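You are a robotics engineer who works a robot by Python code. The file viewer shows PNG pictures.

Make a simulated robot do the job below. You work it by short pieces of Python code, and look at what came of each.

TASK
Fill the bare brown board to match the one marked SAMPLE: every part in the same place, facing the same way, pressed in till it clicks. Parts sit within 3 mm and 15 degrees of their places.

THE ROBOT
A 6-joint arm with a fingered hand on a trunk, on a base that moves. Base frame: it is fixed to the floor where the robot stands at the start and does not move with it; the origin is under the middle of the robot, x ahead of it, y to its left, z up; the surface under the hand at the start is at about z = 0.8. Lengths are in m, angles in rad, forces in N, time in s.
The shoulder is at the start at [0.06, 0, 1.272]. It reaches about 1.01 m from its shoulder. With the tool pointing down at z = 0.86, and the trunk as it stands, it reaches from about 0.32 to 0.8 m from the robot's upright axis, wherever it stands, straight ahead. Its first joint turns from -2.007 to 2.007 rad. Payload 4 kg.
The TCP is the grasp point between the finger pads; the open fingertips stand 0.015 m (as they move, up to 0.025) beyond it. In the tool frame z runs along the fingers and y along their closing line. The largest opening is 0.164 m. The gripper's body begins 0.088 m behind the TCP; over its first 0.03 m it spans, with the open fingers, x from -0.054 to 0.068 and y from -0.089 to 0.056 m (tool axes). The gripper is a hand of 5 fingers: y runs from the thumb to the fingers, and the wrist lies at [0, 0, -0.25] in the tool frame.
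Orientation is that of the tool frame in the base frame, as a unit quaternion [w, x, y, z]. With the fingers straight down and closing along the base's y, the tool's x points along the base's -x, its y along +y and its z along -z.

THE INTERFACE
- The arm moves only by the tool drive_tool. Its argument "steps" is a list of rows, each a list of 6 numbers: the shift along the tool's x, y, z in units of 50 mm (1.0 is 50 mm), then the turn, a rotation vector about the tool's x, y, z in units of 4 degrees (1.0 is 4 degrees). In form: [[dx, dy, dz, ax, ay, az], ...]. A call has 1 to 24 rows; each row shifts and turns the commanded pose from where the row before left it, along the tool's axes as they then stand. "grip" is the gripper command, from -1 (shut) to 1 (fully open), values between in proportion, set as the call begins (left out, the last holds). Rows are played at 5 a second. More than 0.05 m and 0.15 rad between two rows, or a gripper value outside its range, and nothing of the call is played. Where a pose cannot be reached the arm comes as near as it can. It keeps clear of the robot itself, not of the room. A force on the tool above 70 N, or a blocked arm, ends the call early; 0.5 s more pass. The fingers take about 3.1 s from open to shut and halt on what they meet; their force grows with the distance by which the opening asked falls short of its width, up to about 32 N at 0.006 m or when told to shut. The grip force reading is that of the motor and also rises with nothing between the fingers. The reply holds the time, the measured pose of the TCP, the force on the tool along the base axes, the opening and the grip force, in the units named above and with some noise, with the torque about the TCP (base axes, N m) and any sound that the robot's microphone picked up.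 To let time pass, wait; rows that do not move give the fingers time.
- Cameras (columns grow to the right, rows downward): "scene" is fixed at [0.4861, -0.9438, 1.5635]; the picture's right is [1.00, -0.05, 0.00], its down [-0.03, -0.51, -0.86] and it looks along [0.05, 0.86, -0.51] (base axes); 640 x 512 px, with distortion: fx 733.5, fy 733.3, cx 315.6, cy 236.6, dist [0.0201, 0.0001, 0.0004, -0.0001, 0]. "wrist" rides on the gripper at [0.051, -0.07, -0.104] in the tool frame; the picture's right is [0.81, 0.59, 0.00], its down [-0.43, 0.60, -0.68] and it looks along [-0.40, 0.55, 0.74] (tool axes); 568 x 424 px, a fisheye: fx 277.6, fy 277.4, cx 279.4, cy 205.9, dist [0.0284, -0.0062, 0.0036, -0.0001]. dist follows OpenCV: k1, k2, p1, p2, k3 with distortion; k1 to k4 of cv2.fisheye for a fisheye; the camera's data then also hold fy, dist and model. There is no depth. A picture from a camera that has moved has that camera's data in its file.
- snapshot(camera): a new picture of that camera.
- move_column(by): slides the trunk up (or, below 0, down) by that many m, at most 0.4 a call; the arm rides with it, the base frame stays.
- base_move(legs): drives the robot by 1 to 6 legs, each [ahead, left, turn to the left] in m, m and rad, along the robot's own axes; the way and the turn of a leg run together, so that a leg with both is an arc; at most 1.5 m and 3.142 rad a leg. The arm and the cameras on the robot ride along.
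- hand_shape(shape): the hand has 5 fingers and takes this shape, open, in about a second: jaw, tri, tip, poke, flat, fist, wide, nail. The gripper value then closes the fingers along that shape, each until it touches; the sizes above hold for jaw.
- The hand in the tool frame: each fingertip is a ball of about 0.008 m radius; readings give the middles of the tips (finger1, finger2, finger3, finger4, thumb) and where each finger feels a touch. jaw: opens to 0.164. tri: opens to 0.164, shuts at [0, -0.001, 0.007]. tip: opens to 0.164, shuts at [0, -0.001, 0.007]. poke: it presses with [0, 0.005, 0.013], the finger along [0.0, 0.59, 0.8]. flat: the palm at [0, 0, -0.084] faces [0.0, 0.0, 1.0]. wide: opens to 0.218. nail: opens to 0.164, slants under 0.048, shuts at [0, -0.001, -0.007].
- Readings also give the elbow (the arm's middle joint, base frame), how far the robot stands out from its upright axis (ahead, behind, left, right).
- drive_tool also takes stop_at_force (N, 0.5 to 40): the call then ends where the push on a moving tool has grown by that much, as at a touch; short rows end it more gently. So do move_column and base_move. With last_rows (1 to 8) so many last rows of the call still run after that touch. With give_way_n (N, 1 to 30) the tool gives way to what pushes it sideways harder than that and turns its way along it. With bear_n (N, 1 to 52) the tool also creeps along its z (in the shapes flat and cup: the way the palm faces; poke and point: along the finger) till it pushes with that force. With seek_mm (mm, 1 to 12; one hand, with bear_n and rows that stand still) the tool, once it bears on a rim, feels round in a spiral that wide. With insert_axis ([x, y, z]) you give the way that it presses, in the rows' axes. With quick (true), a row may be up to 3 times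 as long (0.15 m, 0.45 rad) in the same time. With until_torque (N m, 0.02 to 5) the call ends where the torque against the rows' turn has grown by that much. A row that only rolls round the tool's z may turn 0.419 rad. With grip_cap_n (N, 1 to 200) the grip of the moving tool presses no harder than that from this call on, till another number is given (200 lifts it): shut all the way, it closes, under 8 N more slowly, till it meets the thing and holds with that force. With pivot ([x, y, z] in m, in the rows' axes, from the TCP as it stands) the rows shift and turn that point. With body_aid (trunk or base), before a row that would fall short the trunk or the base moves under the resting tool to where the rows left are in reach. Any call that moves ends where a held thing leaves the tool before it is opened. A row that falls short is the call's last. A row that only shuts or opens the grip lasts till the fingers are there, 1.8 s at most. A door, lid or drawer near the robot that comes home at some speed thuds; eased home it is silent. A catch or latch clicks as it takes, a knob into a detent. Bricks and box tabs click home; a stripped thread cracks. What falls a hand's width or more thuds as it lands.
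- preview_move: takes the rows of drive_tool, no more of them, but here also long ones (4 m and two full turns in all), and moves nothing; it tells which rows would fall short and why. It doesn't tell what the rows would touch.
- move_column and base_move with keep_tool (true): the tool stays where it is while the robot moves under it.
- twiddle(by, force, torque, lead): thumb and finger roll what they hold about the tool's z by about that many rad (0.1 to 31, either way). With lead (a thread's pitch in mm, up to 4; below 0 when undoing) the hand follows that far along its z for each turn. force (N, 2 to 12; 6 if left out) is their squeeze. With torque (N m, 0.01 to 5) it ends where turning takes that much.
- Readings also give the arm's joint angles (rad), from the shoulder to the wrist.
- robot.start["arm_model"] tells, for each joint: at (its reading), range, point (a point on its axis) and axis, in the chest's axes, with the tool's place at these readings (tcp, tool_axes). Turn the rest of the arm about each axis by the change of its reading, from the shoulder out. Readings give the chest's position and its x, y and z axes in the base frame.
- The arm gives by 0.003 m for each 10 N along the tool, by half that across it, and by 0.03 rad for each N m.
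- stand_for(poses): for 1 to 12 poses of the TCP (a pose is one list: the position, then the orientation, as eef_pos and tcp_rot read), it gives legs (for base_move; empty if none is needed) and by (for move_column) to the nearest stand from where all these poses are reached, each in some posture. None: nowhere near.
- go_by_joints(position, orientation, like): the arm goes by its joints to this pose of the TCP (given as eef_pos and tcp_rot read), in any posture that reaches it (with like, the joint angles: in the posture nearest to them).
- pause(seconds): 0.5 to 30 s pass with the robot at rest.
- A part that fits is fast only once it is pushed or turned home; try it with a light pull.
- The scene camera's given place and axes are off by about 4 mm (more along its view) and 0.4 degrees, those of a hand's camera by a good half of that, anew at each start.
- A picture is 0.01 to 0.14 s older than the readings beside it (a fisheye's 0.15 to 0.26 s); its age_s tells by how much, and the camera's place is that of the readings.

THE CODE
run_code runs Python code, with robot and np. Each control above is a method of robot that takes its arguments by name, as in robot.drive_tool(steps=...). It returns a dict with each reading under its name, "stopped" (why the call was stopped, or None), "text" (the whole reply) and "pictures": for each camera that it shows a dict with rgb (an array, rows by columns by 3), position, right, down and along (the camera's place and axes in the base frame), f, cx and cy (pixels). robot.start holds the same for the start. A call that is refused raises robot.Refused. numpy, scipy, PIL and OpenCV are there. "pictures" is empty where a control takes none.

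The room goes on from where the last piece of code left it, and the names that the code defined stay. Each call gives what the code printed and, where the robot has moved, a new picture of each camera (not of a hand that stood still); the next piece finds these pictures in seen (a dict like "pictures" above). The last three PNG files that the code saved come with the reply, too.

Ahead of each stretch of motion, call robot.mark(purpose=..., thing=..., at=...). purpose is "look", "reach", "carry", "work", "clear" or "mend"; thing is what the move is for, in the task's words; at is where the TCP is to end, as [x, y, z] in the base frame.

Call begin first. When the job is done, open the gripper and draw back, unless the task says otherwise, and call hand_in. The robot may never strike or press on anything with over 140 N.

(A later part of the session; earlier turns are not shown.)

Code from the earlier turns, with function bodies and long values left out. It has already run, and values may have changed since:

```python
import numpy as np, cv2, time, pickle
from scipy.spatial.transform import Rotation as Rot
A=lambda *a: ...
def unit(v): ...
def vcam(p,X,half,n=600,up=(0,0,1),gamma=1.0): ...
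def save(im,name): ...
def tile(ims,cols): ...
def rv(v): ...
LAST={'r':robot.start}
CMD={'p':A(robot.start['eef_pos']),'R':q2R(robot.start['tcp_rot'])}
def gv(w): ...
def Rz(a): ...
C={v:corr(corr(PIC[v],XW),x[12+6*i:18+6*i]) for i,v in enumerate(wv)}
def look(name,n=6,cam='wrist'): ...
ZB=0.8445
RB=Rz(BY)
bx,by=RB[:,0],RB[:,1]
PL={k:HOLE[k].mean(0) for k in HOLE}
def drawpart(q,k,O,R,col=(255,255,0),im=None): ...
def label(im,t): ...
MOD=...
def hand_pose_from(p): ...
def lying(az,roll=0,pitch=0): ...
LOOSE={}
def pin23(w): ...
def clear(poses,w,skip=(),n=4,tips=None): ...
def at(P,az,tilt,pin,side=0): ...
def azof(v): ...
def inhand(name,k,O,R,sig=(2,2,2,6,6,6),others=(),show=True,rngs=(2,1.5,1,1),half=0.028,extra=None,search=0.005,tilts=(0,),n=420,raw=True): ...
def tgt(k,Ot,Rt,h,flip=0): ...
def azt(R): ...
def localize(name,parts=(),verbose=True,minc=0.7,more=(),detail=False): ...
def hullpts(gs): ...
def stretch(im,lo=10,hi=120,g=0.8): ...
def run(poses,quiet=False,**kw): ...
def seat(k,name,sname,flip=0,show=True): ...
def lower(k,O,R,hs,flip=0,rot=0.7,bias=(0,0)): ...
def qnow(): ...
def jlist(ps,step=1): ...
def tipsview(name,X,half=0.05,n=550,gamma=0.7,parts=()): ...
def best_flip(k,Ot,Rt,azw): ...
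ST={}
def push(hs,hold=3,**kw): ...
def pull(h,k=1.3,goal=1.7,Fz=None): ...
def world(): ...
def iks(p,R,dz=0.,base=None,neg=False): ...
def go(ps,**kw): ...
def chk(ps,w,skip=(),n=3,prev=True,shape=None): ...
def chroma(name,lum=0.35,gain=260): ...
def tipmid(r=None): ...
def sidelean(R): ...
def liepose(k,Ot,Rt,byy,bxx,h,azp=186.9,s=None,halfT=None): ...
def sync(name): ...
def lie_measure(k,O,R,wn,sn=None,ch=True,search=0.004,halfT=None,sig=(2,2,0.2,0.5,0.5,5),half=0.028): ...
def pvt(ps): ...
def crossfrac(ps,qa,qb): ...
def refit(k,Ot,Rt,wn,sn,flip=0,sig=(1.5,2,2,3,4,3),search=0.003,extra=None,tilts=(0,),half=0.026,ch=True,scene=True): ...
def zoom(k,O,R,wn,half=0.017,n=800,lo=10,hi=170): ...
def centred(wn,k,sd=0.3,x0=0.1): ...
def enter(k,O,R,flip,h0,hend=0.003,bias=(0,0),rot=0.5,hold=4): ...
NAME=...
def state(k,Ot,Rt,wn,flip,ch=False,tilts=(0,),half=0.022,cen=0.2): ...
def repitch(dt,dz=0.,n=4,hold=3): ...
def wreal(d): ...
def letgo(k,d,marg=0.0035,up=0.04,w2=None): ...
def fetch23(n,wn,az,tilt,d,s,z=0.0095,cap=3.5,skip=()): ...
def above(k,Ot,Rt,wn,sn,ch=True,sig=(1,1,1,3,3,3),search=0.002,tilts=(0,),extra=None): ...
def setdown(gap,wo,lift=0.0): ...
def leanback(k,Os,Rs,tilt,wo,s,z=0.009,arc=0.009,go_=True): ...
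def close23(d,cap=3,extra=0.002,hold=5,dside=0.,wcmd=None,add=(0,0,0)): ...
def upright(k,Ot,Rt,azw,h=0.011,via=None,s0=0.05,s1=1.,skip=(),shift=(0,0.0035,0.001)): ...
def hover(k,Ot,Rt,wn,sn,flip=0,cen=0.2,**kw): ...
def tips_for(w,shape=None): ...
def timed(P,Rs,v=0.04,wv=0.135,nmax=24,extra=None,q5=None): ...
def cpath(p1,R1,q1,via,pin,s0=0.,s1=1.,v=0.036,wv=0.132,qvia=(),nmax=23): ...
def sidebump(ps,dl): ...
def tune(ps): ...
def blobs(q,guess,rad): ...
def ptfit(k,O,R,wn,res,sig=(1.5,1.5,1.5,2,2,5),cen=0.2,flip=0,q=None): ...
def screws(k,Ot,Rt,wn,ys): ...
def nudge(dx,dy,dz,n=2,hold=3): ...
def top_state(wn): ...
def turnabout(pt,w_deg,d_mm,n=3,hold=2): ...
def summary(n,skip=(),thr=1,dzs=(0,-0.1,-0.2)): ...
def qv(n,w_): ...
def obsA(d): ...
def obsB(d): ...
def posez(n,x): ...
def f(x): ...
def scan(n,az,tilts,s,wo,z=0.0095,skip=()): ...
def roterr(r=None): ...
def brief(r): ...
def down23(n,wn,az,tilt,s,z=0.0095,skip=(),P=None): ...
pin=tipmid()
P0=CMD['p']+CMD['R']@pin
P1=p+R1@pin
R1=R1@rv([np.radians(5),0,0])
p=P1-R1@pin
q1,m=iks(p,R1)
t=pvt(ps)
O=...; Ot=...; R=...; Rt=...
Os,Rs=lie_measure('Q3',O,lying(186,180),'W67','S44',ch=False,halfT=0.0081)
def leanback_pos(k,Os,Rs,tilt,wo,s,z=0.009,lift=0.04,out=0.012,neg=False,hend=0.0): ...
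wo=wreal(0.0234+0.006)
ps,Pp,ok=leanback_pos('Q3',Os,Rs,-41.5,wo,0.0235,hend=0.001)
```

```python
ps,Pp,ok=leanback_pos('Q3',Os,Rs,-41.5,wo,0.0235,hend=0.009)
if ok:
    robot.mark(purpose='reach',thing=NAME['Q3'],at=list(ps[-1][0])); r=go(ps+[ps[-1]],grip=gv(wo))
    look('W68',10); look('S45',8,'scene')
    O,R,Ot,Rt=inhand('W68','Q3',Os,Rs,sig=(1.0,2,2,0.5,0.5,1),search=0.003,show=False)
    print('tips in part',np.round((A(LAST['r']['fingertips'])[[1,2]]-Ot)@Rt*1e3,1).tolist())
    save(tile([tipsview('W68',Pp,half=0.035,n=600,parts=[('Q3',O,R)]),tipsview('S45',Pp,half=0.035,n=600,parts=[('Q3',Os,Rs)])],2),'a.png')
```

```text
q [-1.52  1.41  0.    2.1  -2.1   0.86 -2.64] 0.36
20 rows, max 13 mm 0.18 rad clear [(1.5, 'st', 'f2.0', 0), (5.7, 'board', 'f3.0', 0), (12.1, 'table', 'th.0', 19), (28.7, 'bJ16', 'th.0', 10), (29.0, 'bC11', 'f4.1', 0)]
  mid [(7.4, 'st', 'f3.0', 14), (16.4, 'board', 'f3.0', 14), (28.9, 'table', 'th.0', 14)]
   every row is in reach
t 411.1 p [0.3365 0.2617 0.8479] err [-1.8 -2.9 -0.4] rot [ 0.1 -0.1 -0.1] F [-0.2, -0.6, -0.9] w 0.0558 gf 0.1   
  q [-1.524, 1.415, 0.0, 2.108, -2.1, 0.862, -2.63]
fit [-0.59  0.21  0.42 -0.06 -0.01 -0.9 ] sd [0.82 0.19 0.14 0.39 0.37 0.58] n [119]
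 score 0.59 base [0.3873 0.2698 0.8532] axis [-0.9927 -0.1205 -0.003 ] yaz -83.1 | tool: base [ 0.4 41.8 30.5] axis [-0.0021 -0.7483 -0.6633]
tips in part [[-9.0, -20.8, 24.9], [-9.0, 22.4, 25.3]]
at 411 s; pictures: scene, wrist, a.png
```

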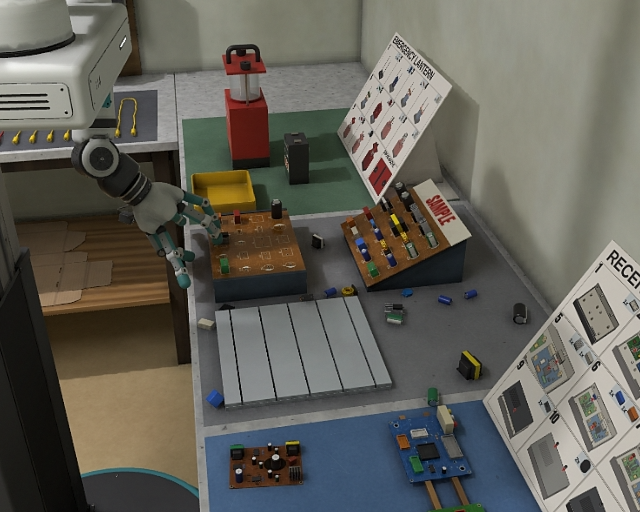

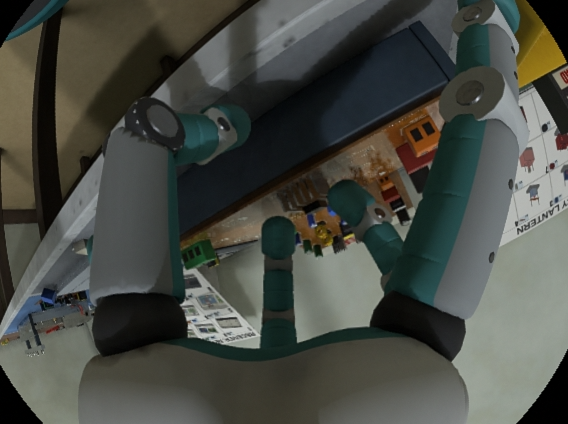

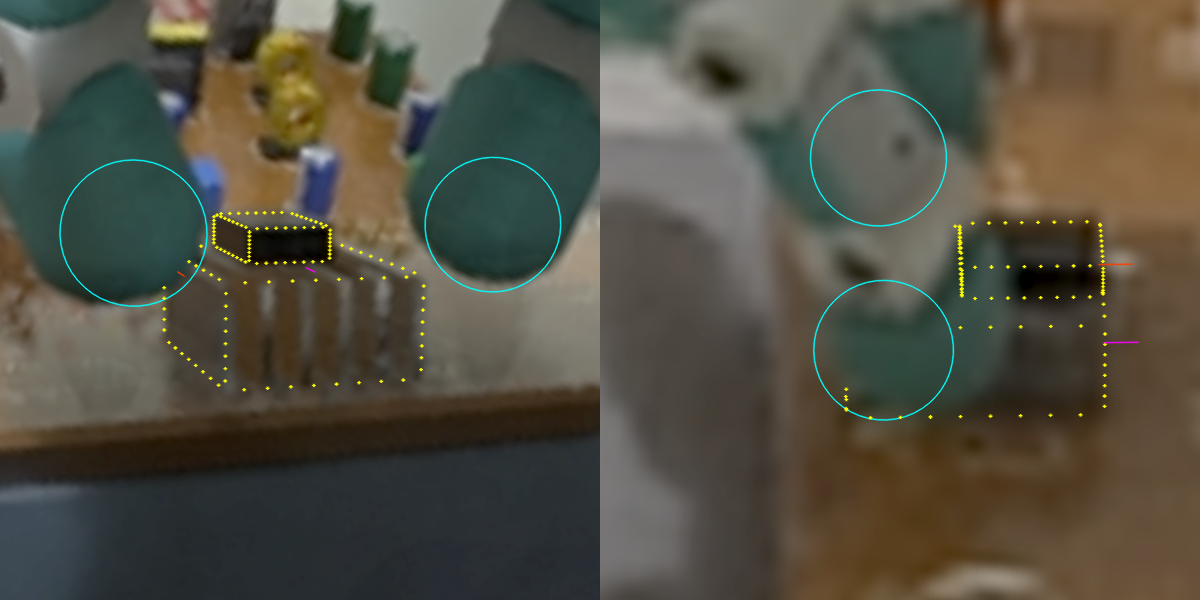

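```python
d=by*0.0005+bx*0.0005-A(0,0,0.0078); p0=CMD['p'].copy()
r=run([(p0+d*s,CMD['R']) for s in (0.45,0.85,1,1)])
r=close23(0.0234,3.5,extra=0.002)
look('W69',8); O,R,Ot,Rt=inhand('W69','Q3',O,R,sig=(1.0,1.5,1.5,1,3,1),search=0.002,show=False,extra=centred('W69','Q3'))
print('tips in part',np.round((A(LAST['r']['fingertips'])[[1,2]]-Ot)@Rt*1e3,1).tolist())
save(tipsview('W69',Pp,half=0.035,n=600,parts=[('Q3',O,R)]),'a.png')
def canon(Rt,da=0.):
    """the in-hand attitude with the part square to the pinch line, turned by da about it"""
    a=np.arctan2(-Rt[2,2],-Rt[1,2])+np.radians(da); z=A(0,-np.cos(a),-np.sin(a)); y=A(np.sign(Rt[0,1]),0,0); return np.c_[np.cross(y,z),y,z]
def upright(k,Ot,Rt,azw,via,h=0.011,s0=0.05,s1=1.,skip=(),shift=(0,0.0035,0.001),wv=0.132,qvia=(),neg=False):
    flip=best_flip(k,Ot,Rt,azw); Ot2=Ot-A(shift)
    p,R=tgt(k,Ot2,Rt,h,flip); q1,m=iks(p,R,neg=neg); print('flip',flip,np.round(azt(R),1),'side %.1f'%sidelean(R),np.round(q1,2),round(m,2))
    pin=tipmid(); P0=CMD['p']+CMD['R']@pin; P1=p+R@pin
    ps=cpath(p,R,q1,via(P0,P1),pin,s0=s0,s1=s1,wv=wv,qvia=qvia); chk(ps,LAST['r']['width'],n=3,prev=False,skip=skip)
    print('  at the end',clear([tgt(k,Ot2,Rt,-0.002,flip)],LAST['r']['width']-0.006,n=3))
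    H=np.r_[hullpts(MOD[k]['g']),[[0,s*MOD[k]['pitch']/2e3,-0.004] for s in (-1,1)]]@Rt.T+Ot; W=world()
    print('  part clear',sorted((round(float(min(f(pp+H@RR.T).min() for pp,RR in ps[1:])*1e3),1),kk) for kk,f in W.items() if kk[0]=='b' and kk[1]!='l')[:3])
    if qnow()[5]*q1[5]<0:
        ps=tune(ps); return ps,flip,Ot2,ps is not None
    t=pvt(ps); print('  ',t); return ps,flip,Ot2,t.startswith('every')
def recentre(Ot,Rt,Rt2,k): return Ot+(Rt-Rt2)[:,2]*((tipmid()-Ot)@Rt[:,2])
Rt2=canon(Rt,2.0); Ot=recentre(Ot,Rt,Rt2,'Q3'); Rt=Rt2
ps,flip,Ot2,ok=upright('Q3',Ot,Rt,187,lambda P0,P1:[(0.1,P0+A(-0.003,0,0.014)),(0.4,P0+A(0.01,0,0.05)),(0.8,P1+A(-0.015,0,0.022))],s0=0.08,s1=0.92,wv=0.19)
```

```text
t 412.0 p [0.3363 0.2629 0.8405] err [-2.4 -2.2 -0. ] rot [-0.1 -0.3 -0. ] F [0.5, 0.0, -0.4] w 0.0558 gf 0.0   
t 413.6 p [0.3414 0.2637 0.8461] err [-1.4 -1.9  1.9] rot [ 0.1 -0.2  0. ] F [-0.3, 0.7, 3.0] w 0.0386 gf 3.3   {2: [16.5, 20.2, 12.1], 3: [-14.7, 20.6, 9.8]}
  tips [[19.3, 20.5, 7.2], [-18.1, 20.8, 6.3], [0.2, -24.5, 4.9]]
fit [-0.89  0.28  0.56  0.3  -2.09 -1.07] sd [0.6  0.15 0.11 0.47 0.56 0.59] n [106]
 score 0.59 base [0.3866 0.2708 0.8534] axis [-0.9927 -0.1162  0.0335] yaz -83.4 | tool: base [-0.3 39.3 24.1] axis [ 0.0035 -0.7235 -0.6903]
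tips in part [[1.4, -19.4, 25.3], [-0.7, 17.9, 25.6]]
flip 0 [-173.1   44.3] side 0.0 [-0.98  1.26  0.    2.1  -2.42  0.93  0.21] 0.44
19 rows, max 18 mm 0.19 rad clear [(-3.6, 'bJ16', 'f4.0', 11), (4.8, 'board', 'f4.0', 10), (11.7, 'bC11', 'f4.0', 12)]
  at the end [(12.8, 'board', 'f2.0', 0), (28.1, 'bC1', 'f4.0', 0), (36.3, 'bC11', 'f3.2', 0)]
  part clear [(3.8, 'board'), (54.1, 'bC11'), (56.1, 'bJ16')]
   every row is in reach
at 418 s; pictures: scene, wrist, a.png
```

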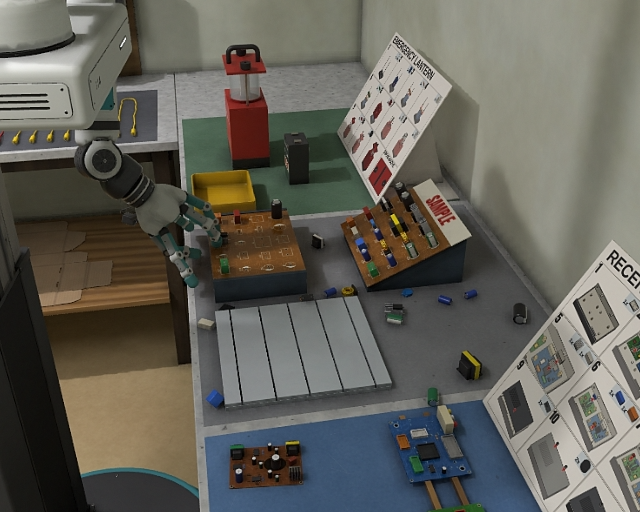

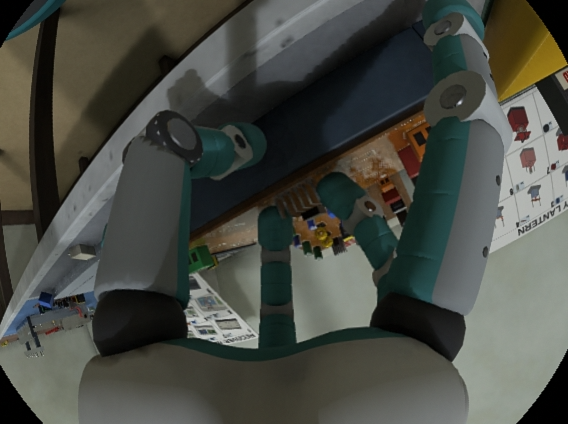

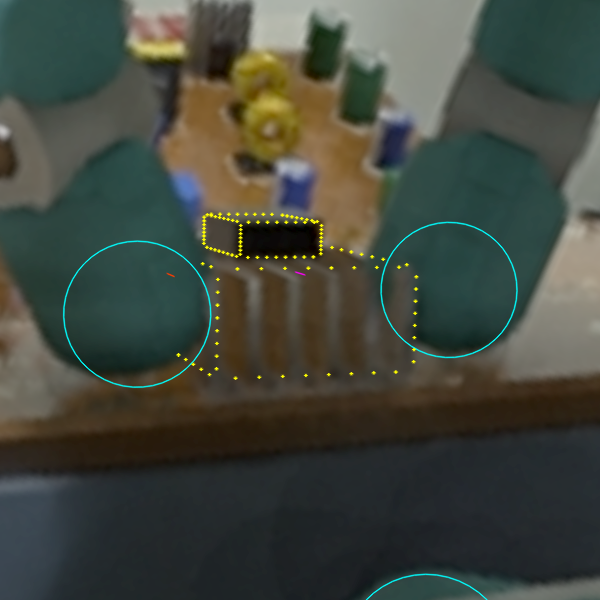

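```python
ps,flip,Ot2,ok=upright('Q3',Ot,Rt,187,lambda P0,P1:[(0.1,P0+A(-0.003,0,0.016)),(0.5,P0+A(0.008,-0.005,0.075)),(0.82,P1+A(-0.02,0,0.03))],s0=0.08,s1=0.88,wv=0.19)
def mincl(ps,w,skip=()): return clear(ps[1:],w,skip,1)[0][0]
if ok and mincl(ps,0.035)>8:
    robot.mark(purpose='carry',thing=NAME['Q3'],at=list(ps[-1][0]))
    r=go(ps+[ps[-1]],grip_cap_n=7); print(np.round(A(r['fingertips'])[[1,2,4]]*1e3,1).tolist())
    if not r['stopped']: O,R,Ot,Rt=hover('Q3',Ot2,Rt,'W70','S46',flip,tilts=(-8,0,8),ch=False,half=0.03)
```

```text
flip 0 [-173.1   44.3] side 0.0 [-0.98  1.26  0.    2.1  -2.42  0.93  0.21] 0.44
20 rows, max 19 mm 0.18 rad clear [(5.1, 'board', 'f2.0', 0), (17.9, 'table', 'th.0', 0), (30.7, 'bJ16', 'f4.0', 12)]
  at the end [(12.8, 'board', 'f2.0', 0), (28.1, 'bC1', 'f4.0', 0), (36.3, 'bC11', 'f3.2', 0)]
  part clear [(3.8, 'board'), (54.0, 'bC11'), (56.4, 'bJ16')]
   every row is in reach
t 424.9 p [0.4991 0.2678 0.8977] err [-1.3 -3.7  0.6] rot [ 0.3  0.1 -0.3] F [-0.1, 0.6, 0.3] w 0.0386 gf 6.8   {2: [11.5, 17.6, 5.4], 3: [-12.9, 18.0, 6.2]}
  q [-0.977, 1.264, 0.0, 2.105, -2.424, 0.935, 0.22]
[[17.1, 17.1, 4.6], [-18.2, 17.3, 6.1], [0.2, -21.3, 3.0]]
localize n 10 ['C13', 'C15', 'D7', 'L6', 'Q4', 'T8', 'V12'] shift mm [ 1.48 -0.51  0.44] rot mrad [-0.5 -1.3 -1.2] px med 0.07 max 0.43
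hand-cmd [ 0.9 -2.1 -0.3]
 score 0.60 base [0.493  0.2693 0.8576] axis [-0.0123 -0.0352  0.9993] yaz 96.9 | tool: base [-0.6 33.4 22.2] axis [ 0.0295 -0.6882 -0.7249]
off mm [ 0.9 -1.5 13.1] pins [ 1.  -1.3  8.1] rot deg [ 1.9 -0.9 -0.1]
tips in part [[-0.4, -17.0, 24.5], [0.7, 18.2, 22.2]]
at 433 s; pictures: scene, wrist, a.png
```

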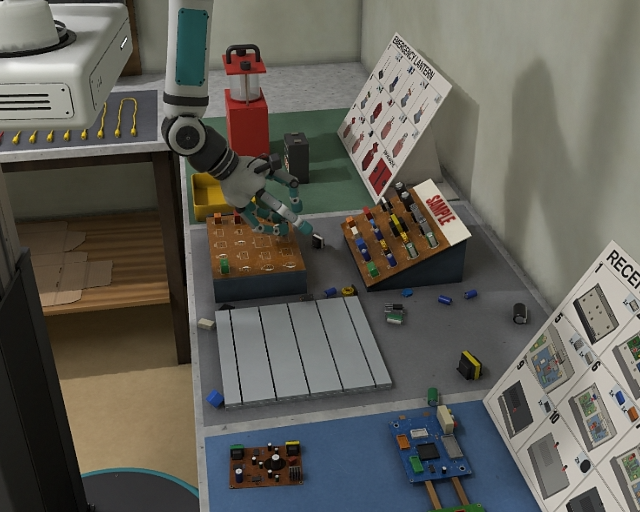

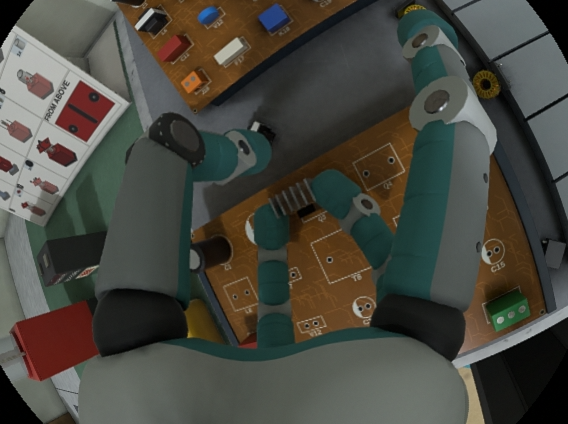

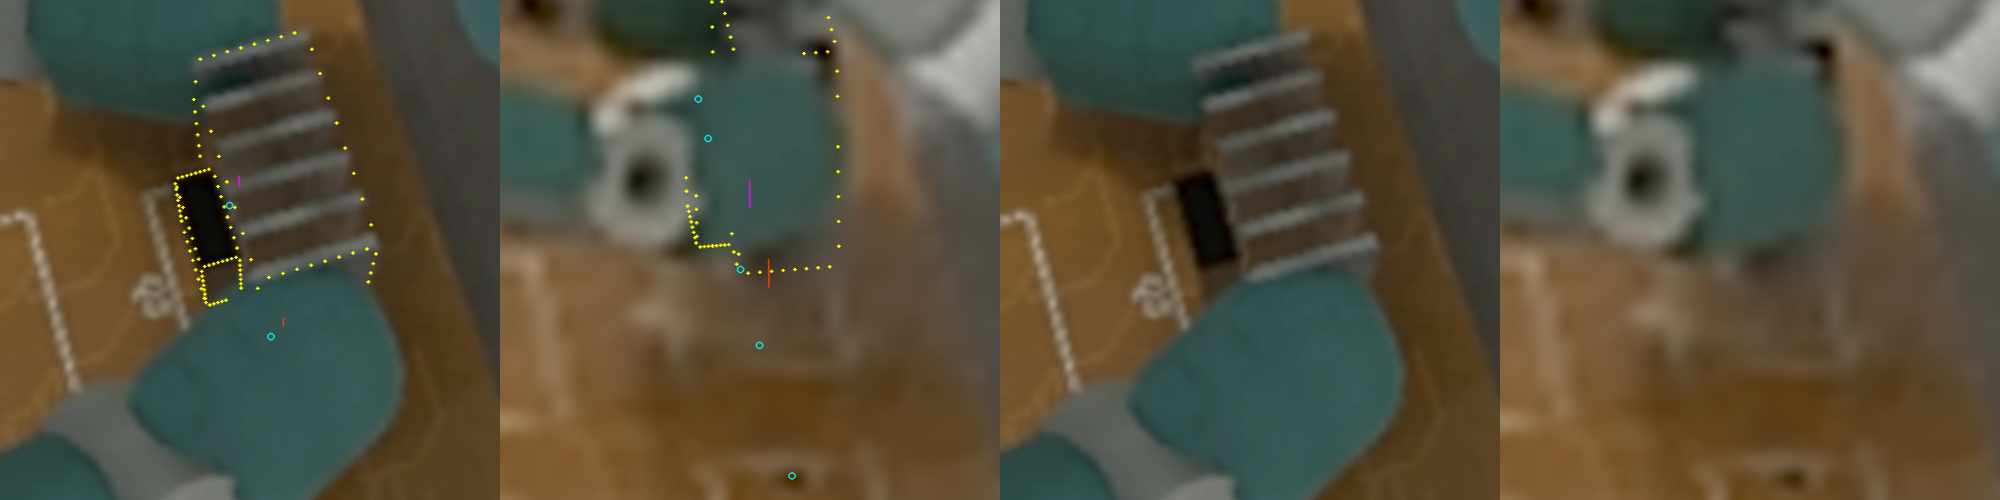

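```python
q,im=zoom('Q3',O,R,'W70',half=0.02,n=900,lo=10,hi=130); save(tile([im,q['rgb']],2),'a.png')
hp,hR=hand_pose_from(C['W70']); print(azt(hR),sidelean(hR),RB.T@(C['W70']['position']-PL['Q3']))
q2,im2=zoom('Q3',Os,Rs,'W68',half=0.02,n=900,lo=10,hi=130); save(tile([im2,q2['rgb']],2),'b.png')
```

```text
(-173.39656688334452, 44.44309037925819) -0.23186610145528966 [-0.0161 -0.0538  0.1766]
at 433 s; pictures: a.png, b.png
```

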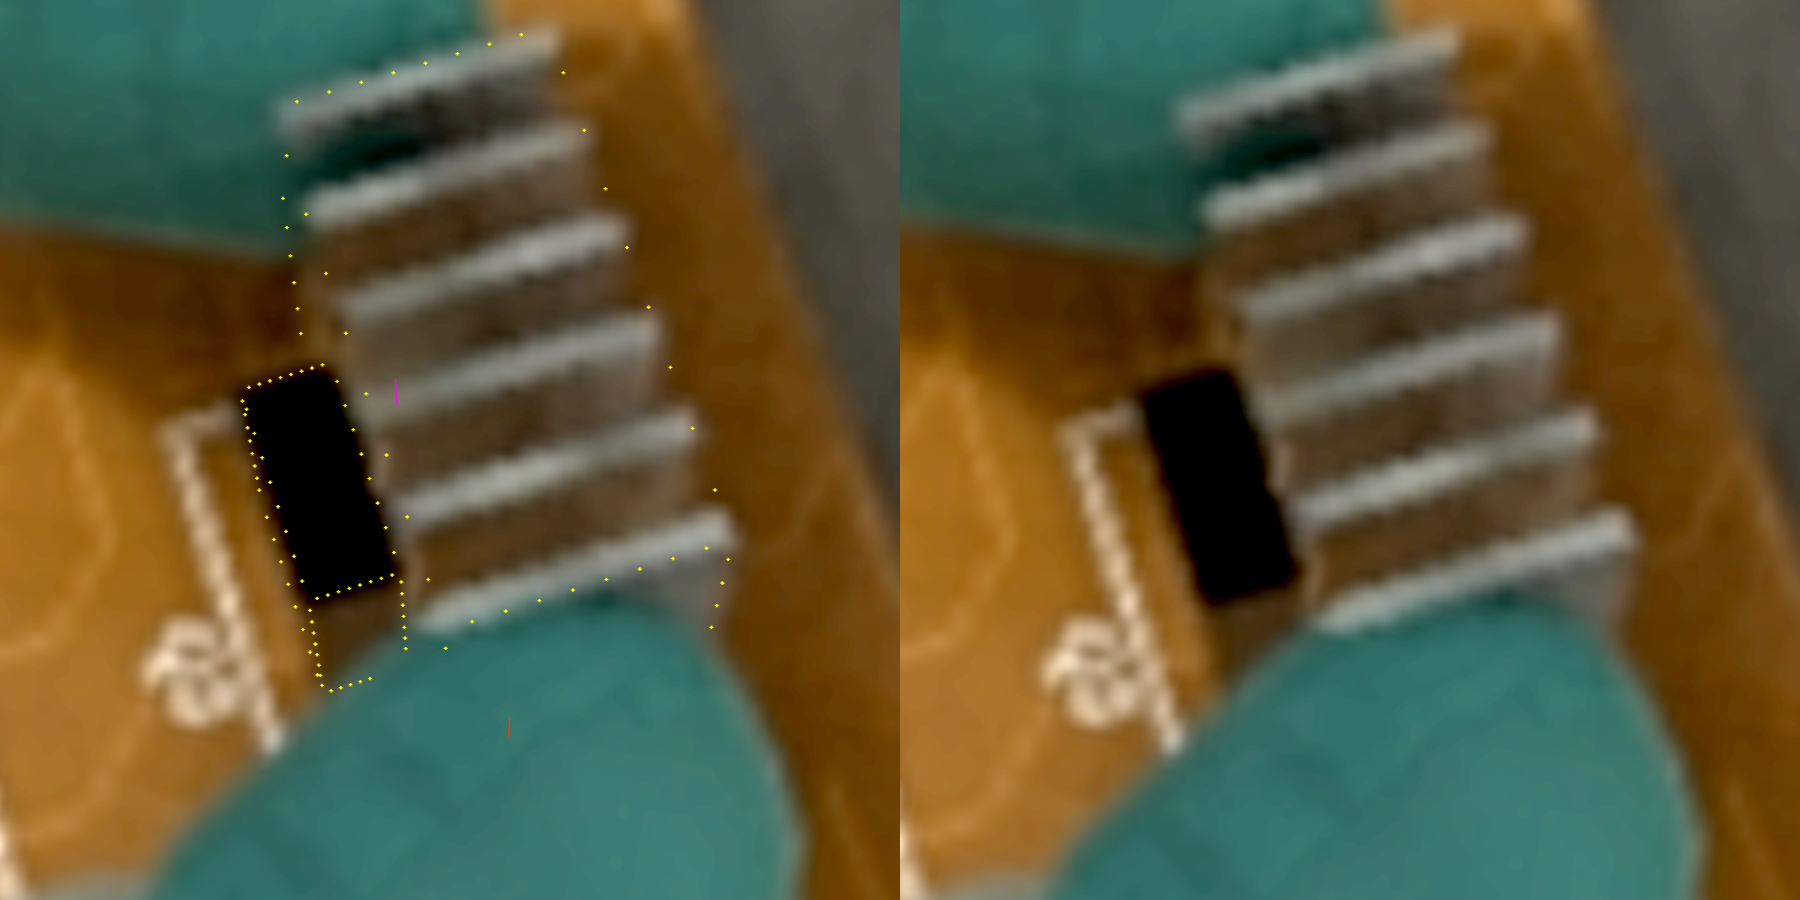

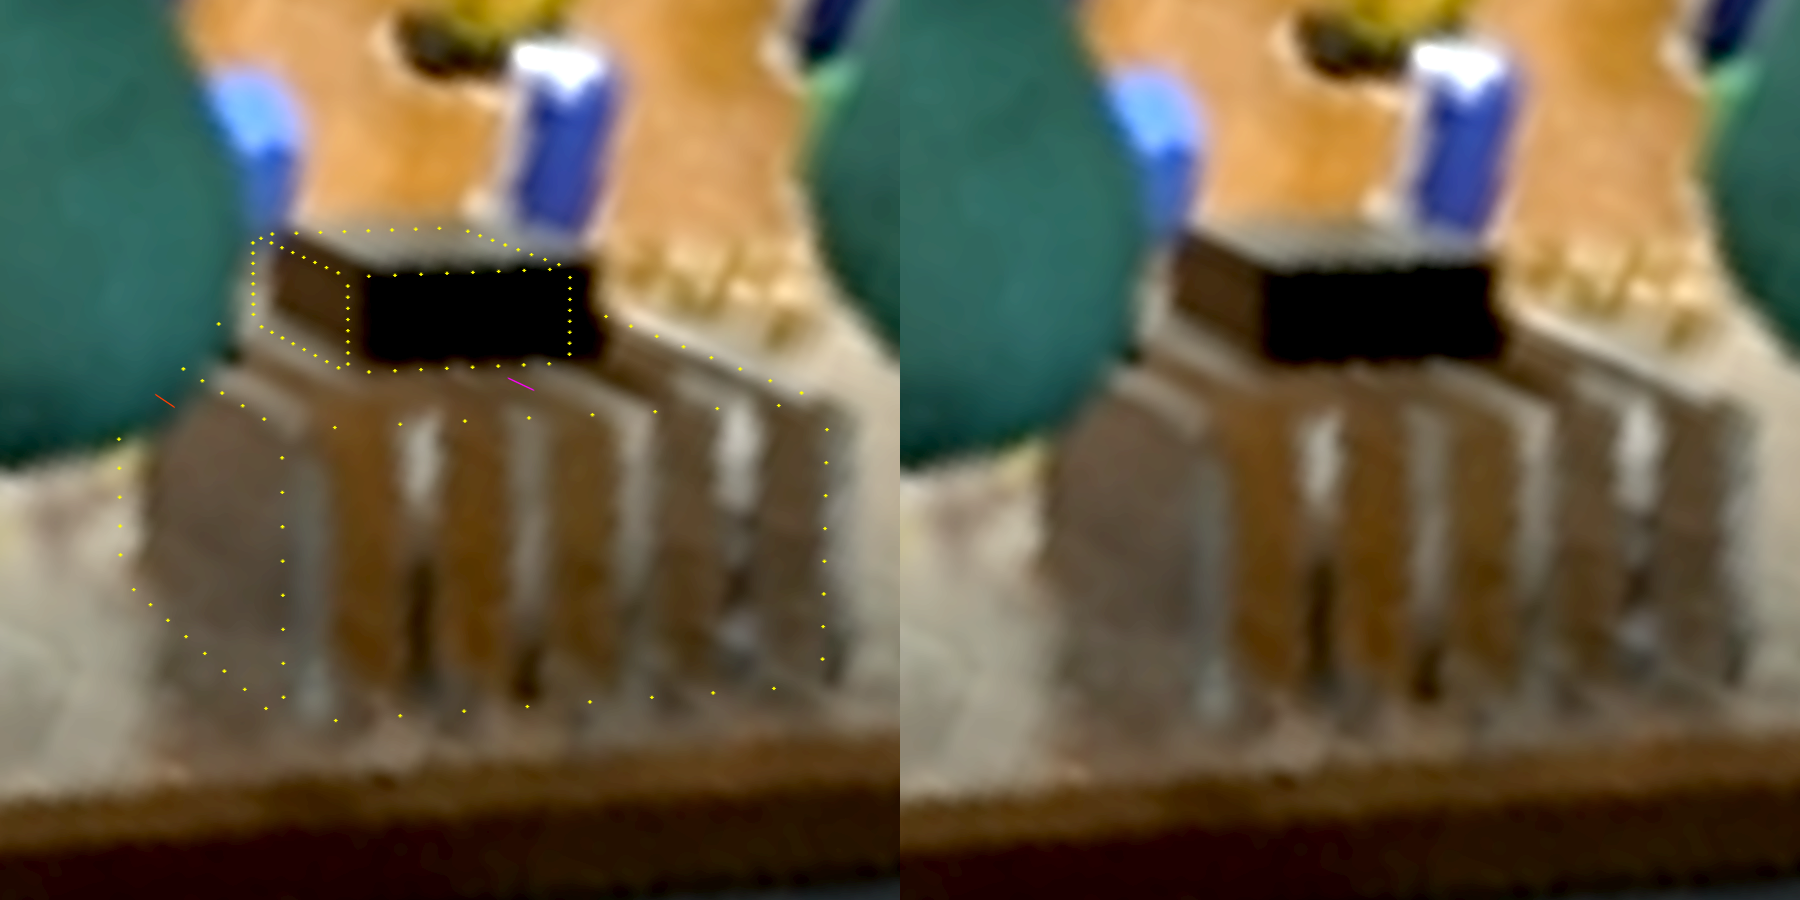

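```python
def enter(k,O,R,flip,h0,hend=0.002,bias=(0,0),rot=0.7,hold=4):
    hs=[h for h in (0.5*(h0+0.006),0.006) if h<h0-0.0005]+[0.0047,0.0034,hend]
    ps=lower(k,O,R,hs,flip,rot,bias); robot.mark(purpose='work',thing=NAME.get(k,k),at=list(ps[-1][0]))
    ST['zero']=(ps[-1][0]-A(0,0,hend),ps[-1][1])
    r=run(ps+[ps[-1]]*hold); return r
r=enter('Q3',O,R,flip,O[2]-ZB,hend=0.0025,bias=(0,-0.3))
O,R,Ot2,Rt2=state('Q3',Ot,Rt,'W71',flip,half=0.028)
```

```text
t 434.7 p [0.4976 0.2709 0.8867] err [-3.  -0.6  0.6] rot [ 0.1  0.2 -0.4] F [0.09, 0.09, -0.41] w 0.0386 gf 6.8   {2: [10.9, 18.2, 5.1], 3: [-13.3, 18.3, 6.3]}
localize n 7 ['C13', 'C15', 'L6', 'Q4', 'T8'] shift mm [ 1.01  0.19 -0.33] rot mrad [-1.  -0.4 -0.8] px med 0.05 max 0.15
fit [ 0.38  0.06  0.43  0.58 -0.26 -0.01] sd [0.08 0.2  0.47 0.62 0.46 0.67] n [99]
 score 0.54 base [0.4915 0.271  0.8478] axis [-0.0027 -0.0206  0.9998] yaz 96.9 | tool: base [-0.8 33.  22. ] axis [ 0.0396 -0.6848 -0.7277]
off [-0.3  0.4  3.3] pins [-0.3  0.5 -1.7] rot [ 1.2 -0.3 -0. ] slip [0.1 0.2 0.4] hand-cmd [-0.3  0.5  0.4]
at 438 s; pictures: scene, wrist, a.png
```

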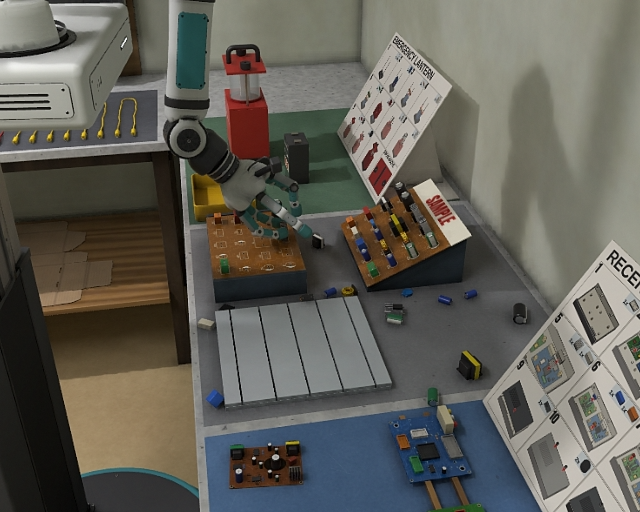

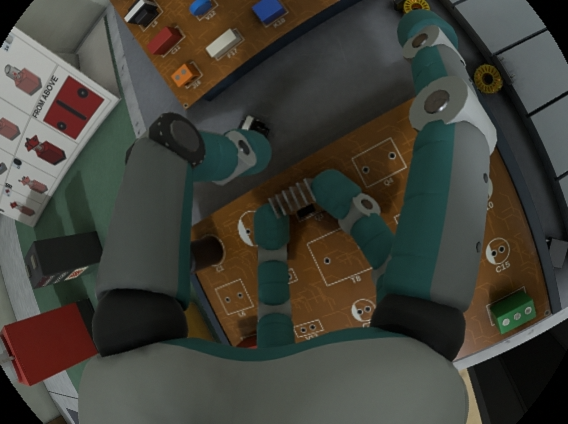

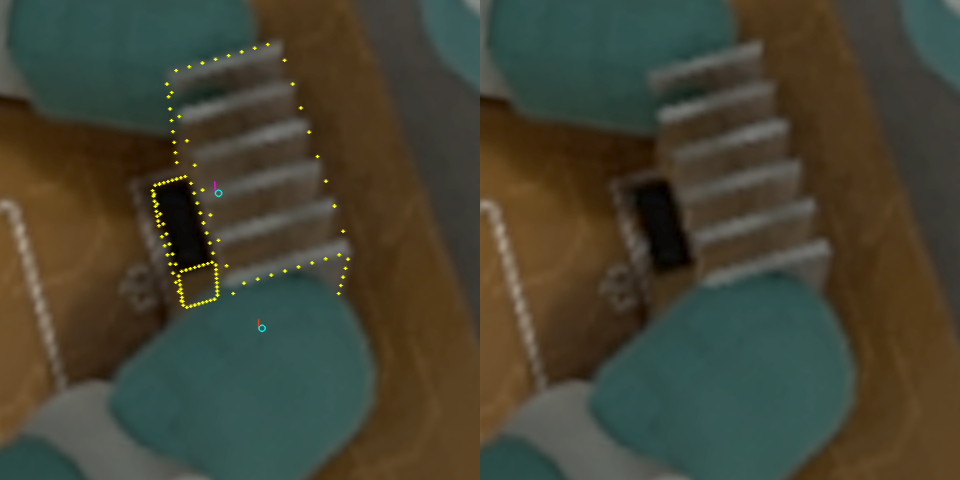

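```python
r=nudge(0.2,-0.5,-1.8,n=2)
if r['mean force'][2]<1.2:
    r=push([-0.5,-1.7,-2.9,-3.6])
    if r.get('heard')=='snap': ok=pull(-3.6,k=1.3,Fz=r['mean force'][2])
look('W72',10); look('S47',6,'scene'); localize('W72',[('Q3',PL['Q3'],RB)]); x=seat('Q3','W72','S47')
```

```text
t 440.8 p [0.4984 0.2695 0.8857] err [-2.4 -1.5  1.4] rot [ 0.1  0.2 -0.4] F [0.1, -0.19, 1.73] w 0.0384 gf 6.9   {2: [11.8, 17.1, 4.5], 3: [-11.6, 16.7, 4.9]}
[[17.3, 17.0, 5.4], [-18.3, 17.3, 4.8], [0.2, -21.3, 3.0]] h 0.7
localize n 7 ['C13', 'C15', 'L6', 'Q4', 'T8'] shift mm [ 1.25  1.75 -0.86] rot mrad [ 2.1 -0.9 -2.5] px med 0.07 max 0.11
seat Q3 gap 4.5 tilt 1.4 -1.7 off 0.1 -0.2 yaw -0.7 score 1.13
at 447 s; pictures: scene, wrist, a.png
```

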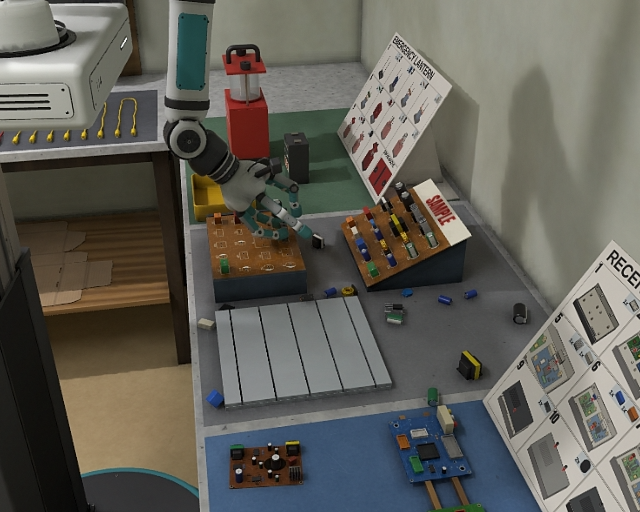

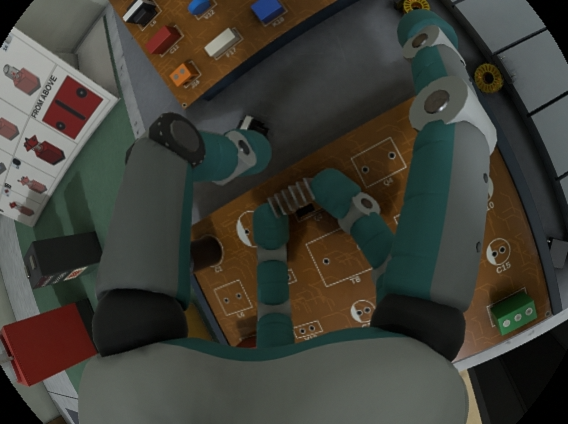

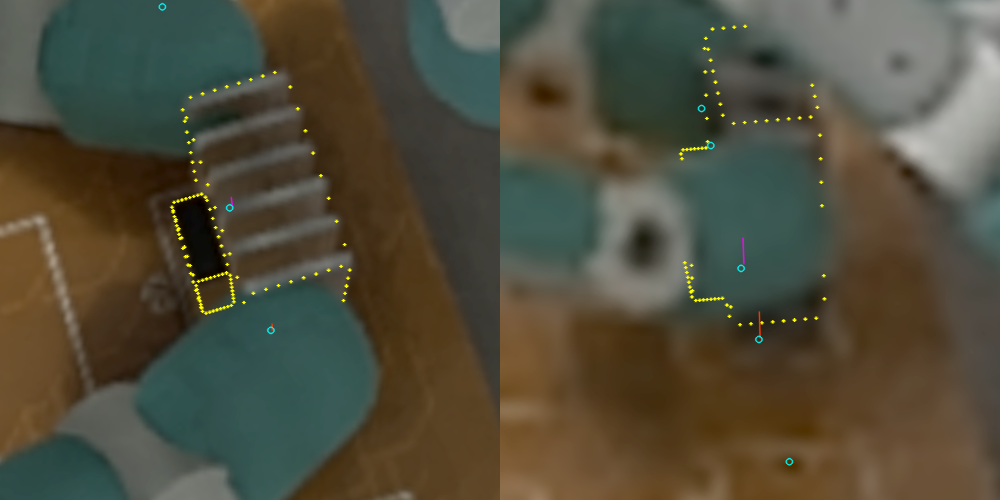

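```python
look('W72',24); localize('W72',[('Q3',PL['Q3'],RB)],detail=True)
def atheight(k,O,R,wn,h=0.004,flip=0,ch=False,sig=(1.5,1.5,2,3,3,3),show=True,half=0.02,hi=130):
    O=A(O[0],O[1],ZB+h)
    O,R,Ot,Rt=inhand(chroma(wn) if ch else wn,k,O,R,sig=sig,show=False,search=0.001,extra=lambda O,R:A([((O[2]-ZB)-h)*1e3/0.1]),rngs=(1.5,1,1,1))
    print('off',np.round(RB.T@(O-PL[k])*1e3,2),'pins',np.round(RB.T@(O-R[:,2]*0.004-PL[k])*1e3,2),'rot',np.round(np.degrees(Rot.from_matrix(RB.T@R@Rz(flip).T).as_rotvec()),1))
    if show: q,im=zoom(k,O,R,wn,half=half,n=900,hi=hi); save(tile([im,q['rgb']],2),'a.png')
    return O,R,Ot,Rt
O,R,Ot,Rt=atheight('Q3',O,R,'W72')
```

```text
localize n 7 ['C13', 'C15', 'L6', 'Q4', 'T8'] shift mm [ 1.26  1.76 -0.87] rot mrad [ 2.2 -0.9 -2.5] px med 0.06 max 0.11
   Q4 [-0.02  0.01] 0.91
   Q4 [0.   0.06] 0.95
   L6 [ 0.05 -0.03] 0.88
   L6 [0.03 0.1 ] 0.87
   T8 [ 0.02 -0.01] 0.93
   C13 [ 0.01 -0.04] 0.94
   C15 [ 0.01 -0.03] 0.95
fit [ 0.17 -0.02  0.2  -0.05 -1.63 -0.3 ] sd [0.06 0.15 0.1  0.64 0.41 0.64] n [107]
 score 0.53 base [0.4922 0.2704 0.8485] axis [-0.0312 -0.023   0.9992] yaz 96.6 | tool: base [-0.2 31.2 21. ] axis [ 0.0398 -0.6663 -0.7446]
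off [ 0.24 -0.26  4.01] pins [ 0.37 -0.18  0.01] rot [ 1.1 -1.9 -0.3]
at 456 s; pictures: a.png
```

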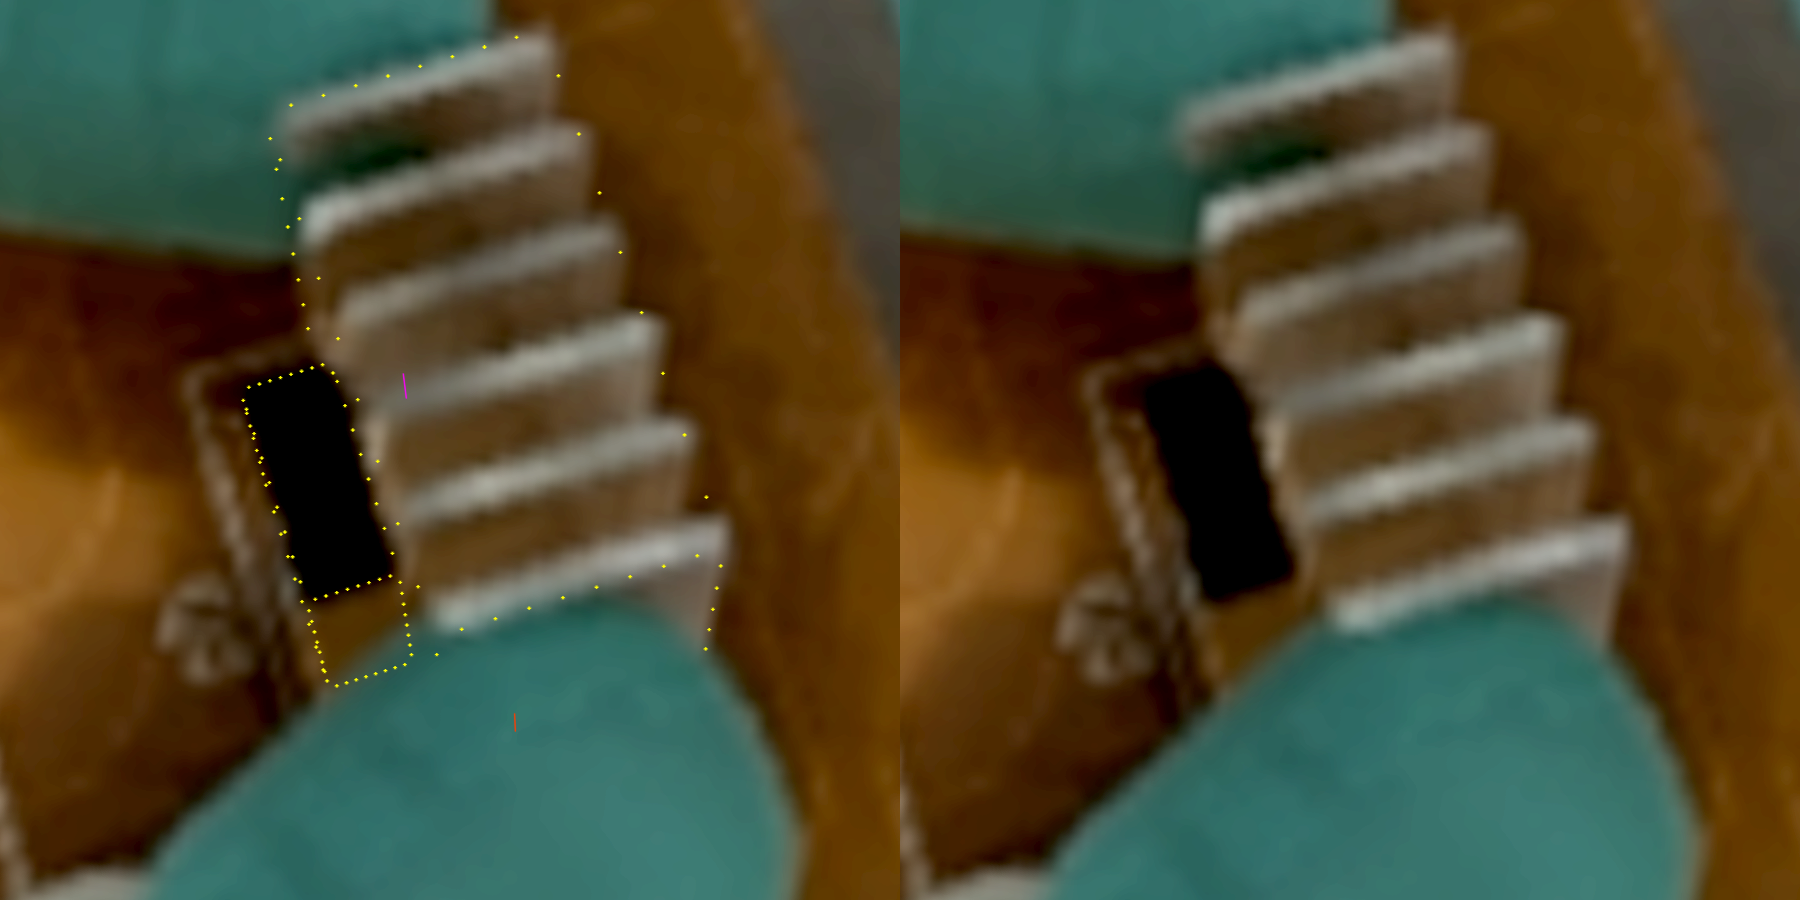

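```python
look('S47',30,'scene'); hp,hR=hand_pose_from(C['W72']); print('tips',np.round(RB.T@(hp+hR@tipmid()-PL['Q3'])*1e3,1))
q=vcam(C['S47'],PL['Q3']+A(0,0,0.016),0.03,600); q['rgb']=stretch(q['rgb'],20,170,0.9)
save(tile([label(drawpart(q,'Q3',PL['Q3']+A(0,0,h/1e3),RB),'gap %d'%h) for h in (1,4)]+[q['rgb']],3),'a.png')
```

```text
tips [-0.6  0.4 25.1]
at 466 s; pictures: a.png
```

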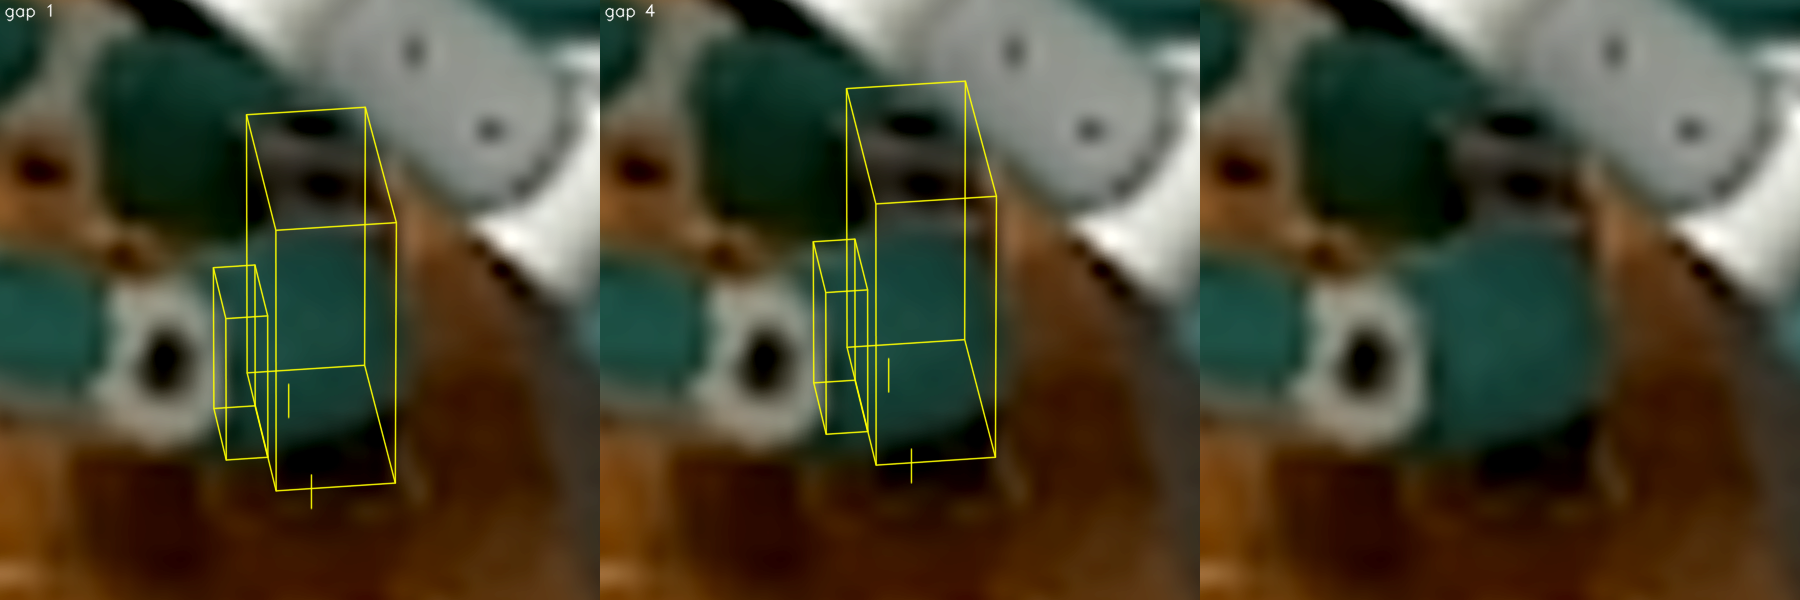

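```python
r=push([-0.3,-1.3])
if r.get('heard')=='snap': ok=pull(-1.3,k=1.4,Fz=r['mean force'][2])
look('W73',10); look('S48',10,'scene'); localize('W73',[('Q3',PL['Q3'],RB)]); x=seat('Q3','W73','S48'); hp,hR=hand_pose_from(C['W73']); print('tips',np.round(RB.T@(hp+hR@tipmid()-PL['Q3'])*1e3,1))
```

```text
t 469.3 p [0.498  0.2699 0.8837] err [-2.8 -1.1  1.4] rot [ 0.1  0.2 -0.4] F [-0.99, -0.46, 1.92] w 0.0384 gf 6.9  HEARD snap {2: [12.4, 16.3, 4.9], 3: [-12.3, 15.6, 5.1]}
t 470.4 p [0.4988 0.2711 0.8854] err [-2.   0.1  0.5] rot [ 0.1  0.2 -0.4] F [-1.01, -0.32, -0.77] w 0.0384 gf 6.9   {2: [12.1, 17.5, 5.0], 3: [-11.6, 16.5, 5.2]}
t 471.5 p [0.4994 0.2695 0.8868] err [-1.4 -1.5  1.2] rot [ 0.1  0.2 -0.4] F [0.24, 0.0, -2.14] w 0.0383 gf 6.9   {2: [12.3, 17.8, 5.7], 3: [-12.3, 18.5, 6.6]}
  holds at 2.1 N
localize n 7 ['C13', 'C15', 'L6', 'Q4', 'T8'] shift mm [ 0.39 -0.86 -0.75] rot mrad [ 1.6 -1.9 -0.1] px med 0.06 max 0.12
seat Q3 gap 1.3 tilt 1.4 -1.0 off -0.1 0.1 yaw -0.1 score 1.07
tips [-0.5  0.1 24.6]
at 479 s; pictures: scene, wrist, a.png
```

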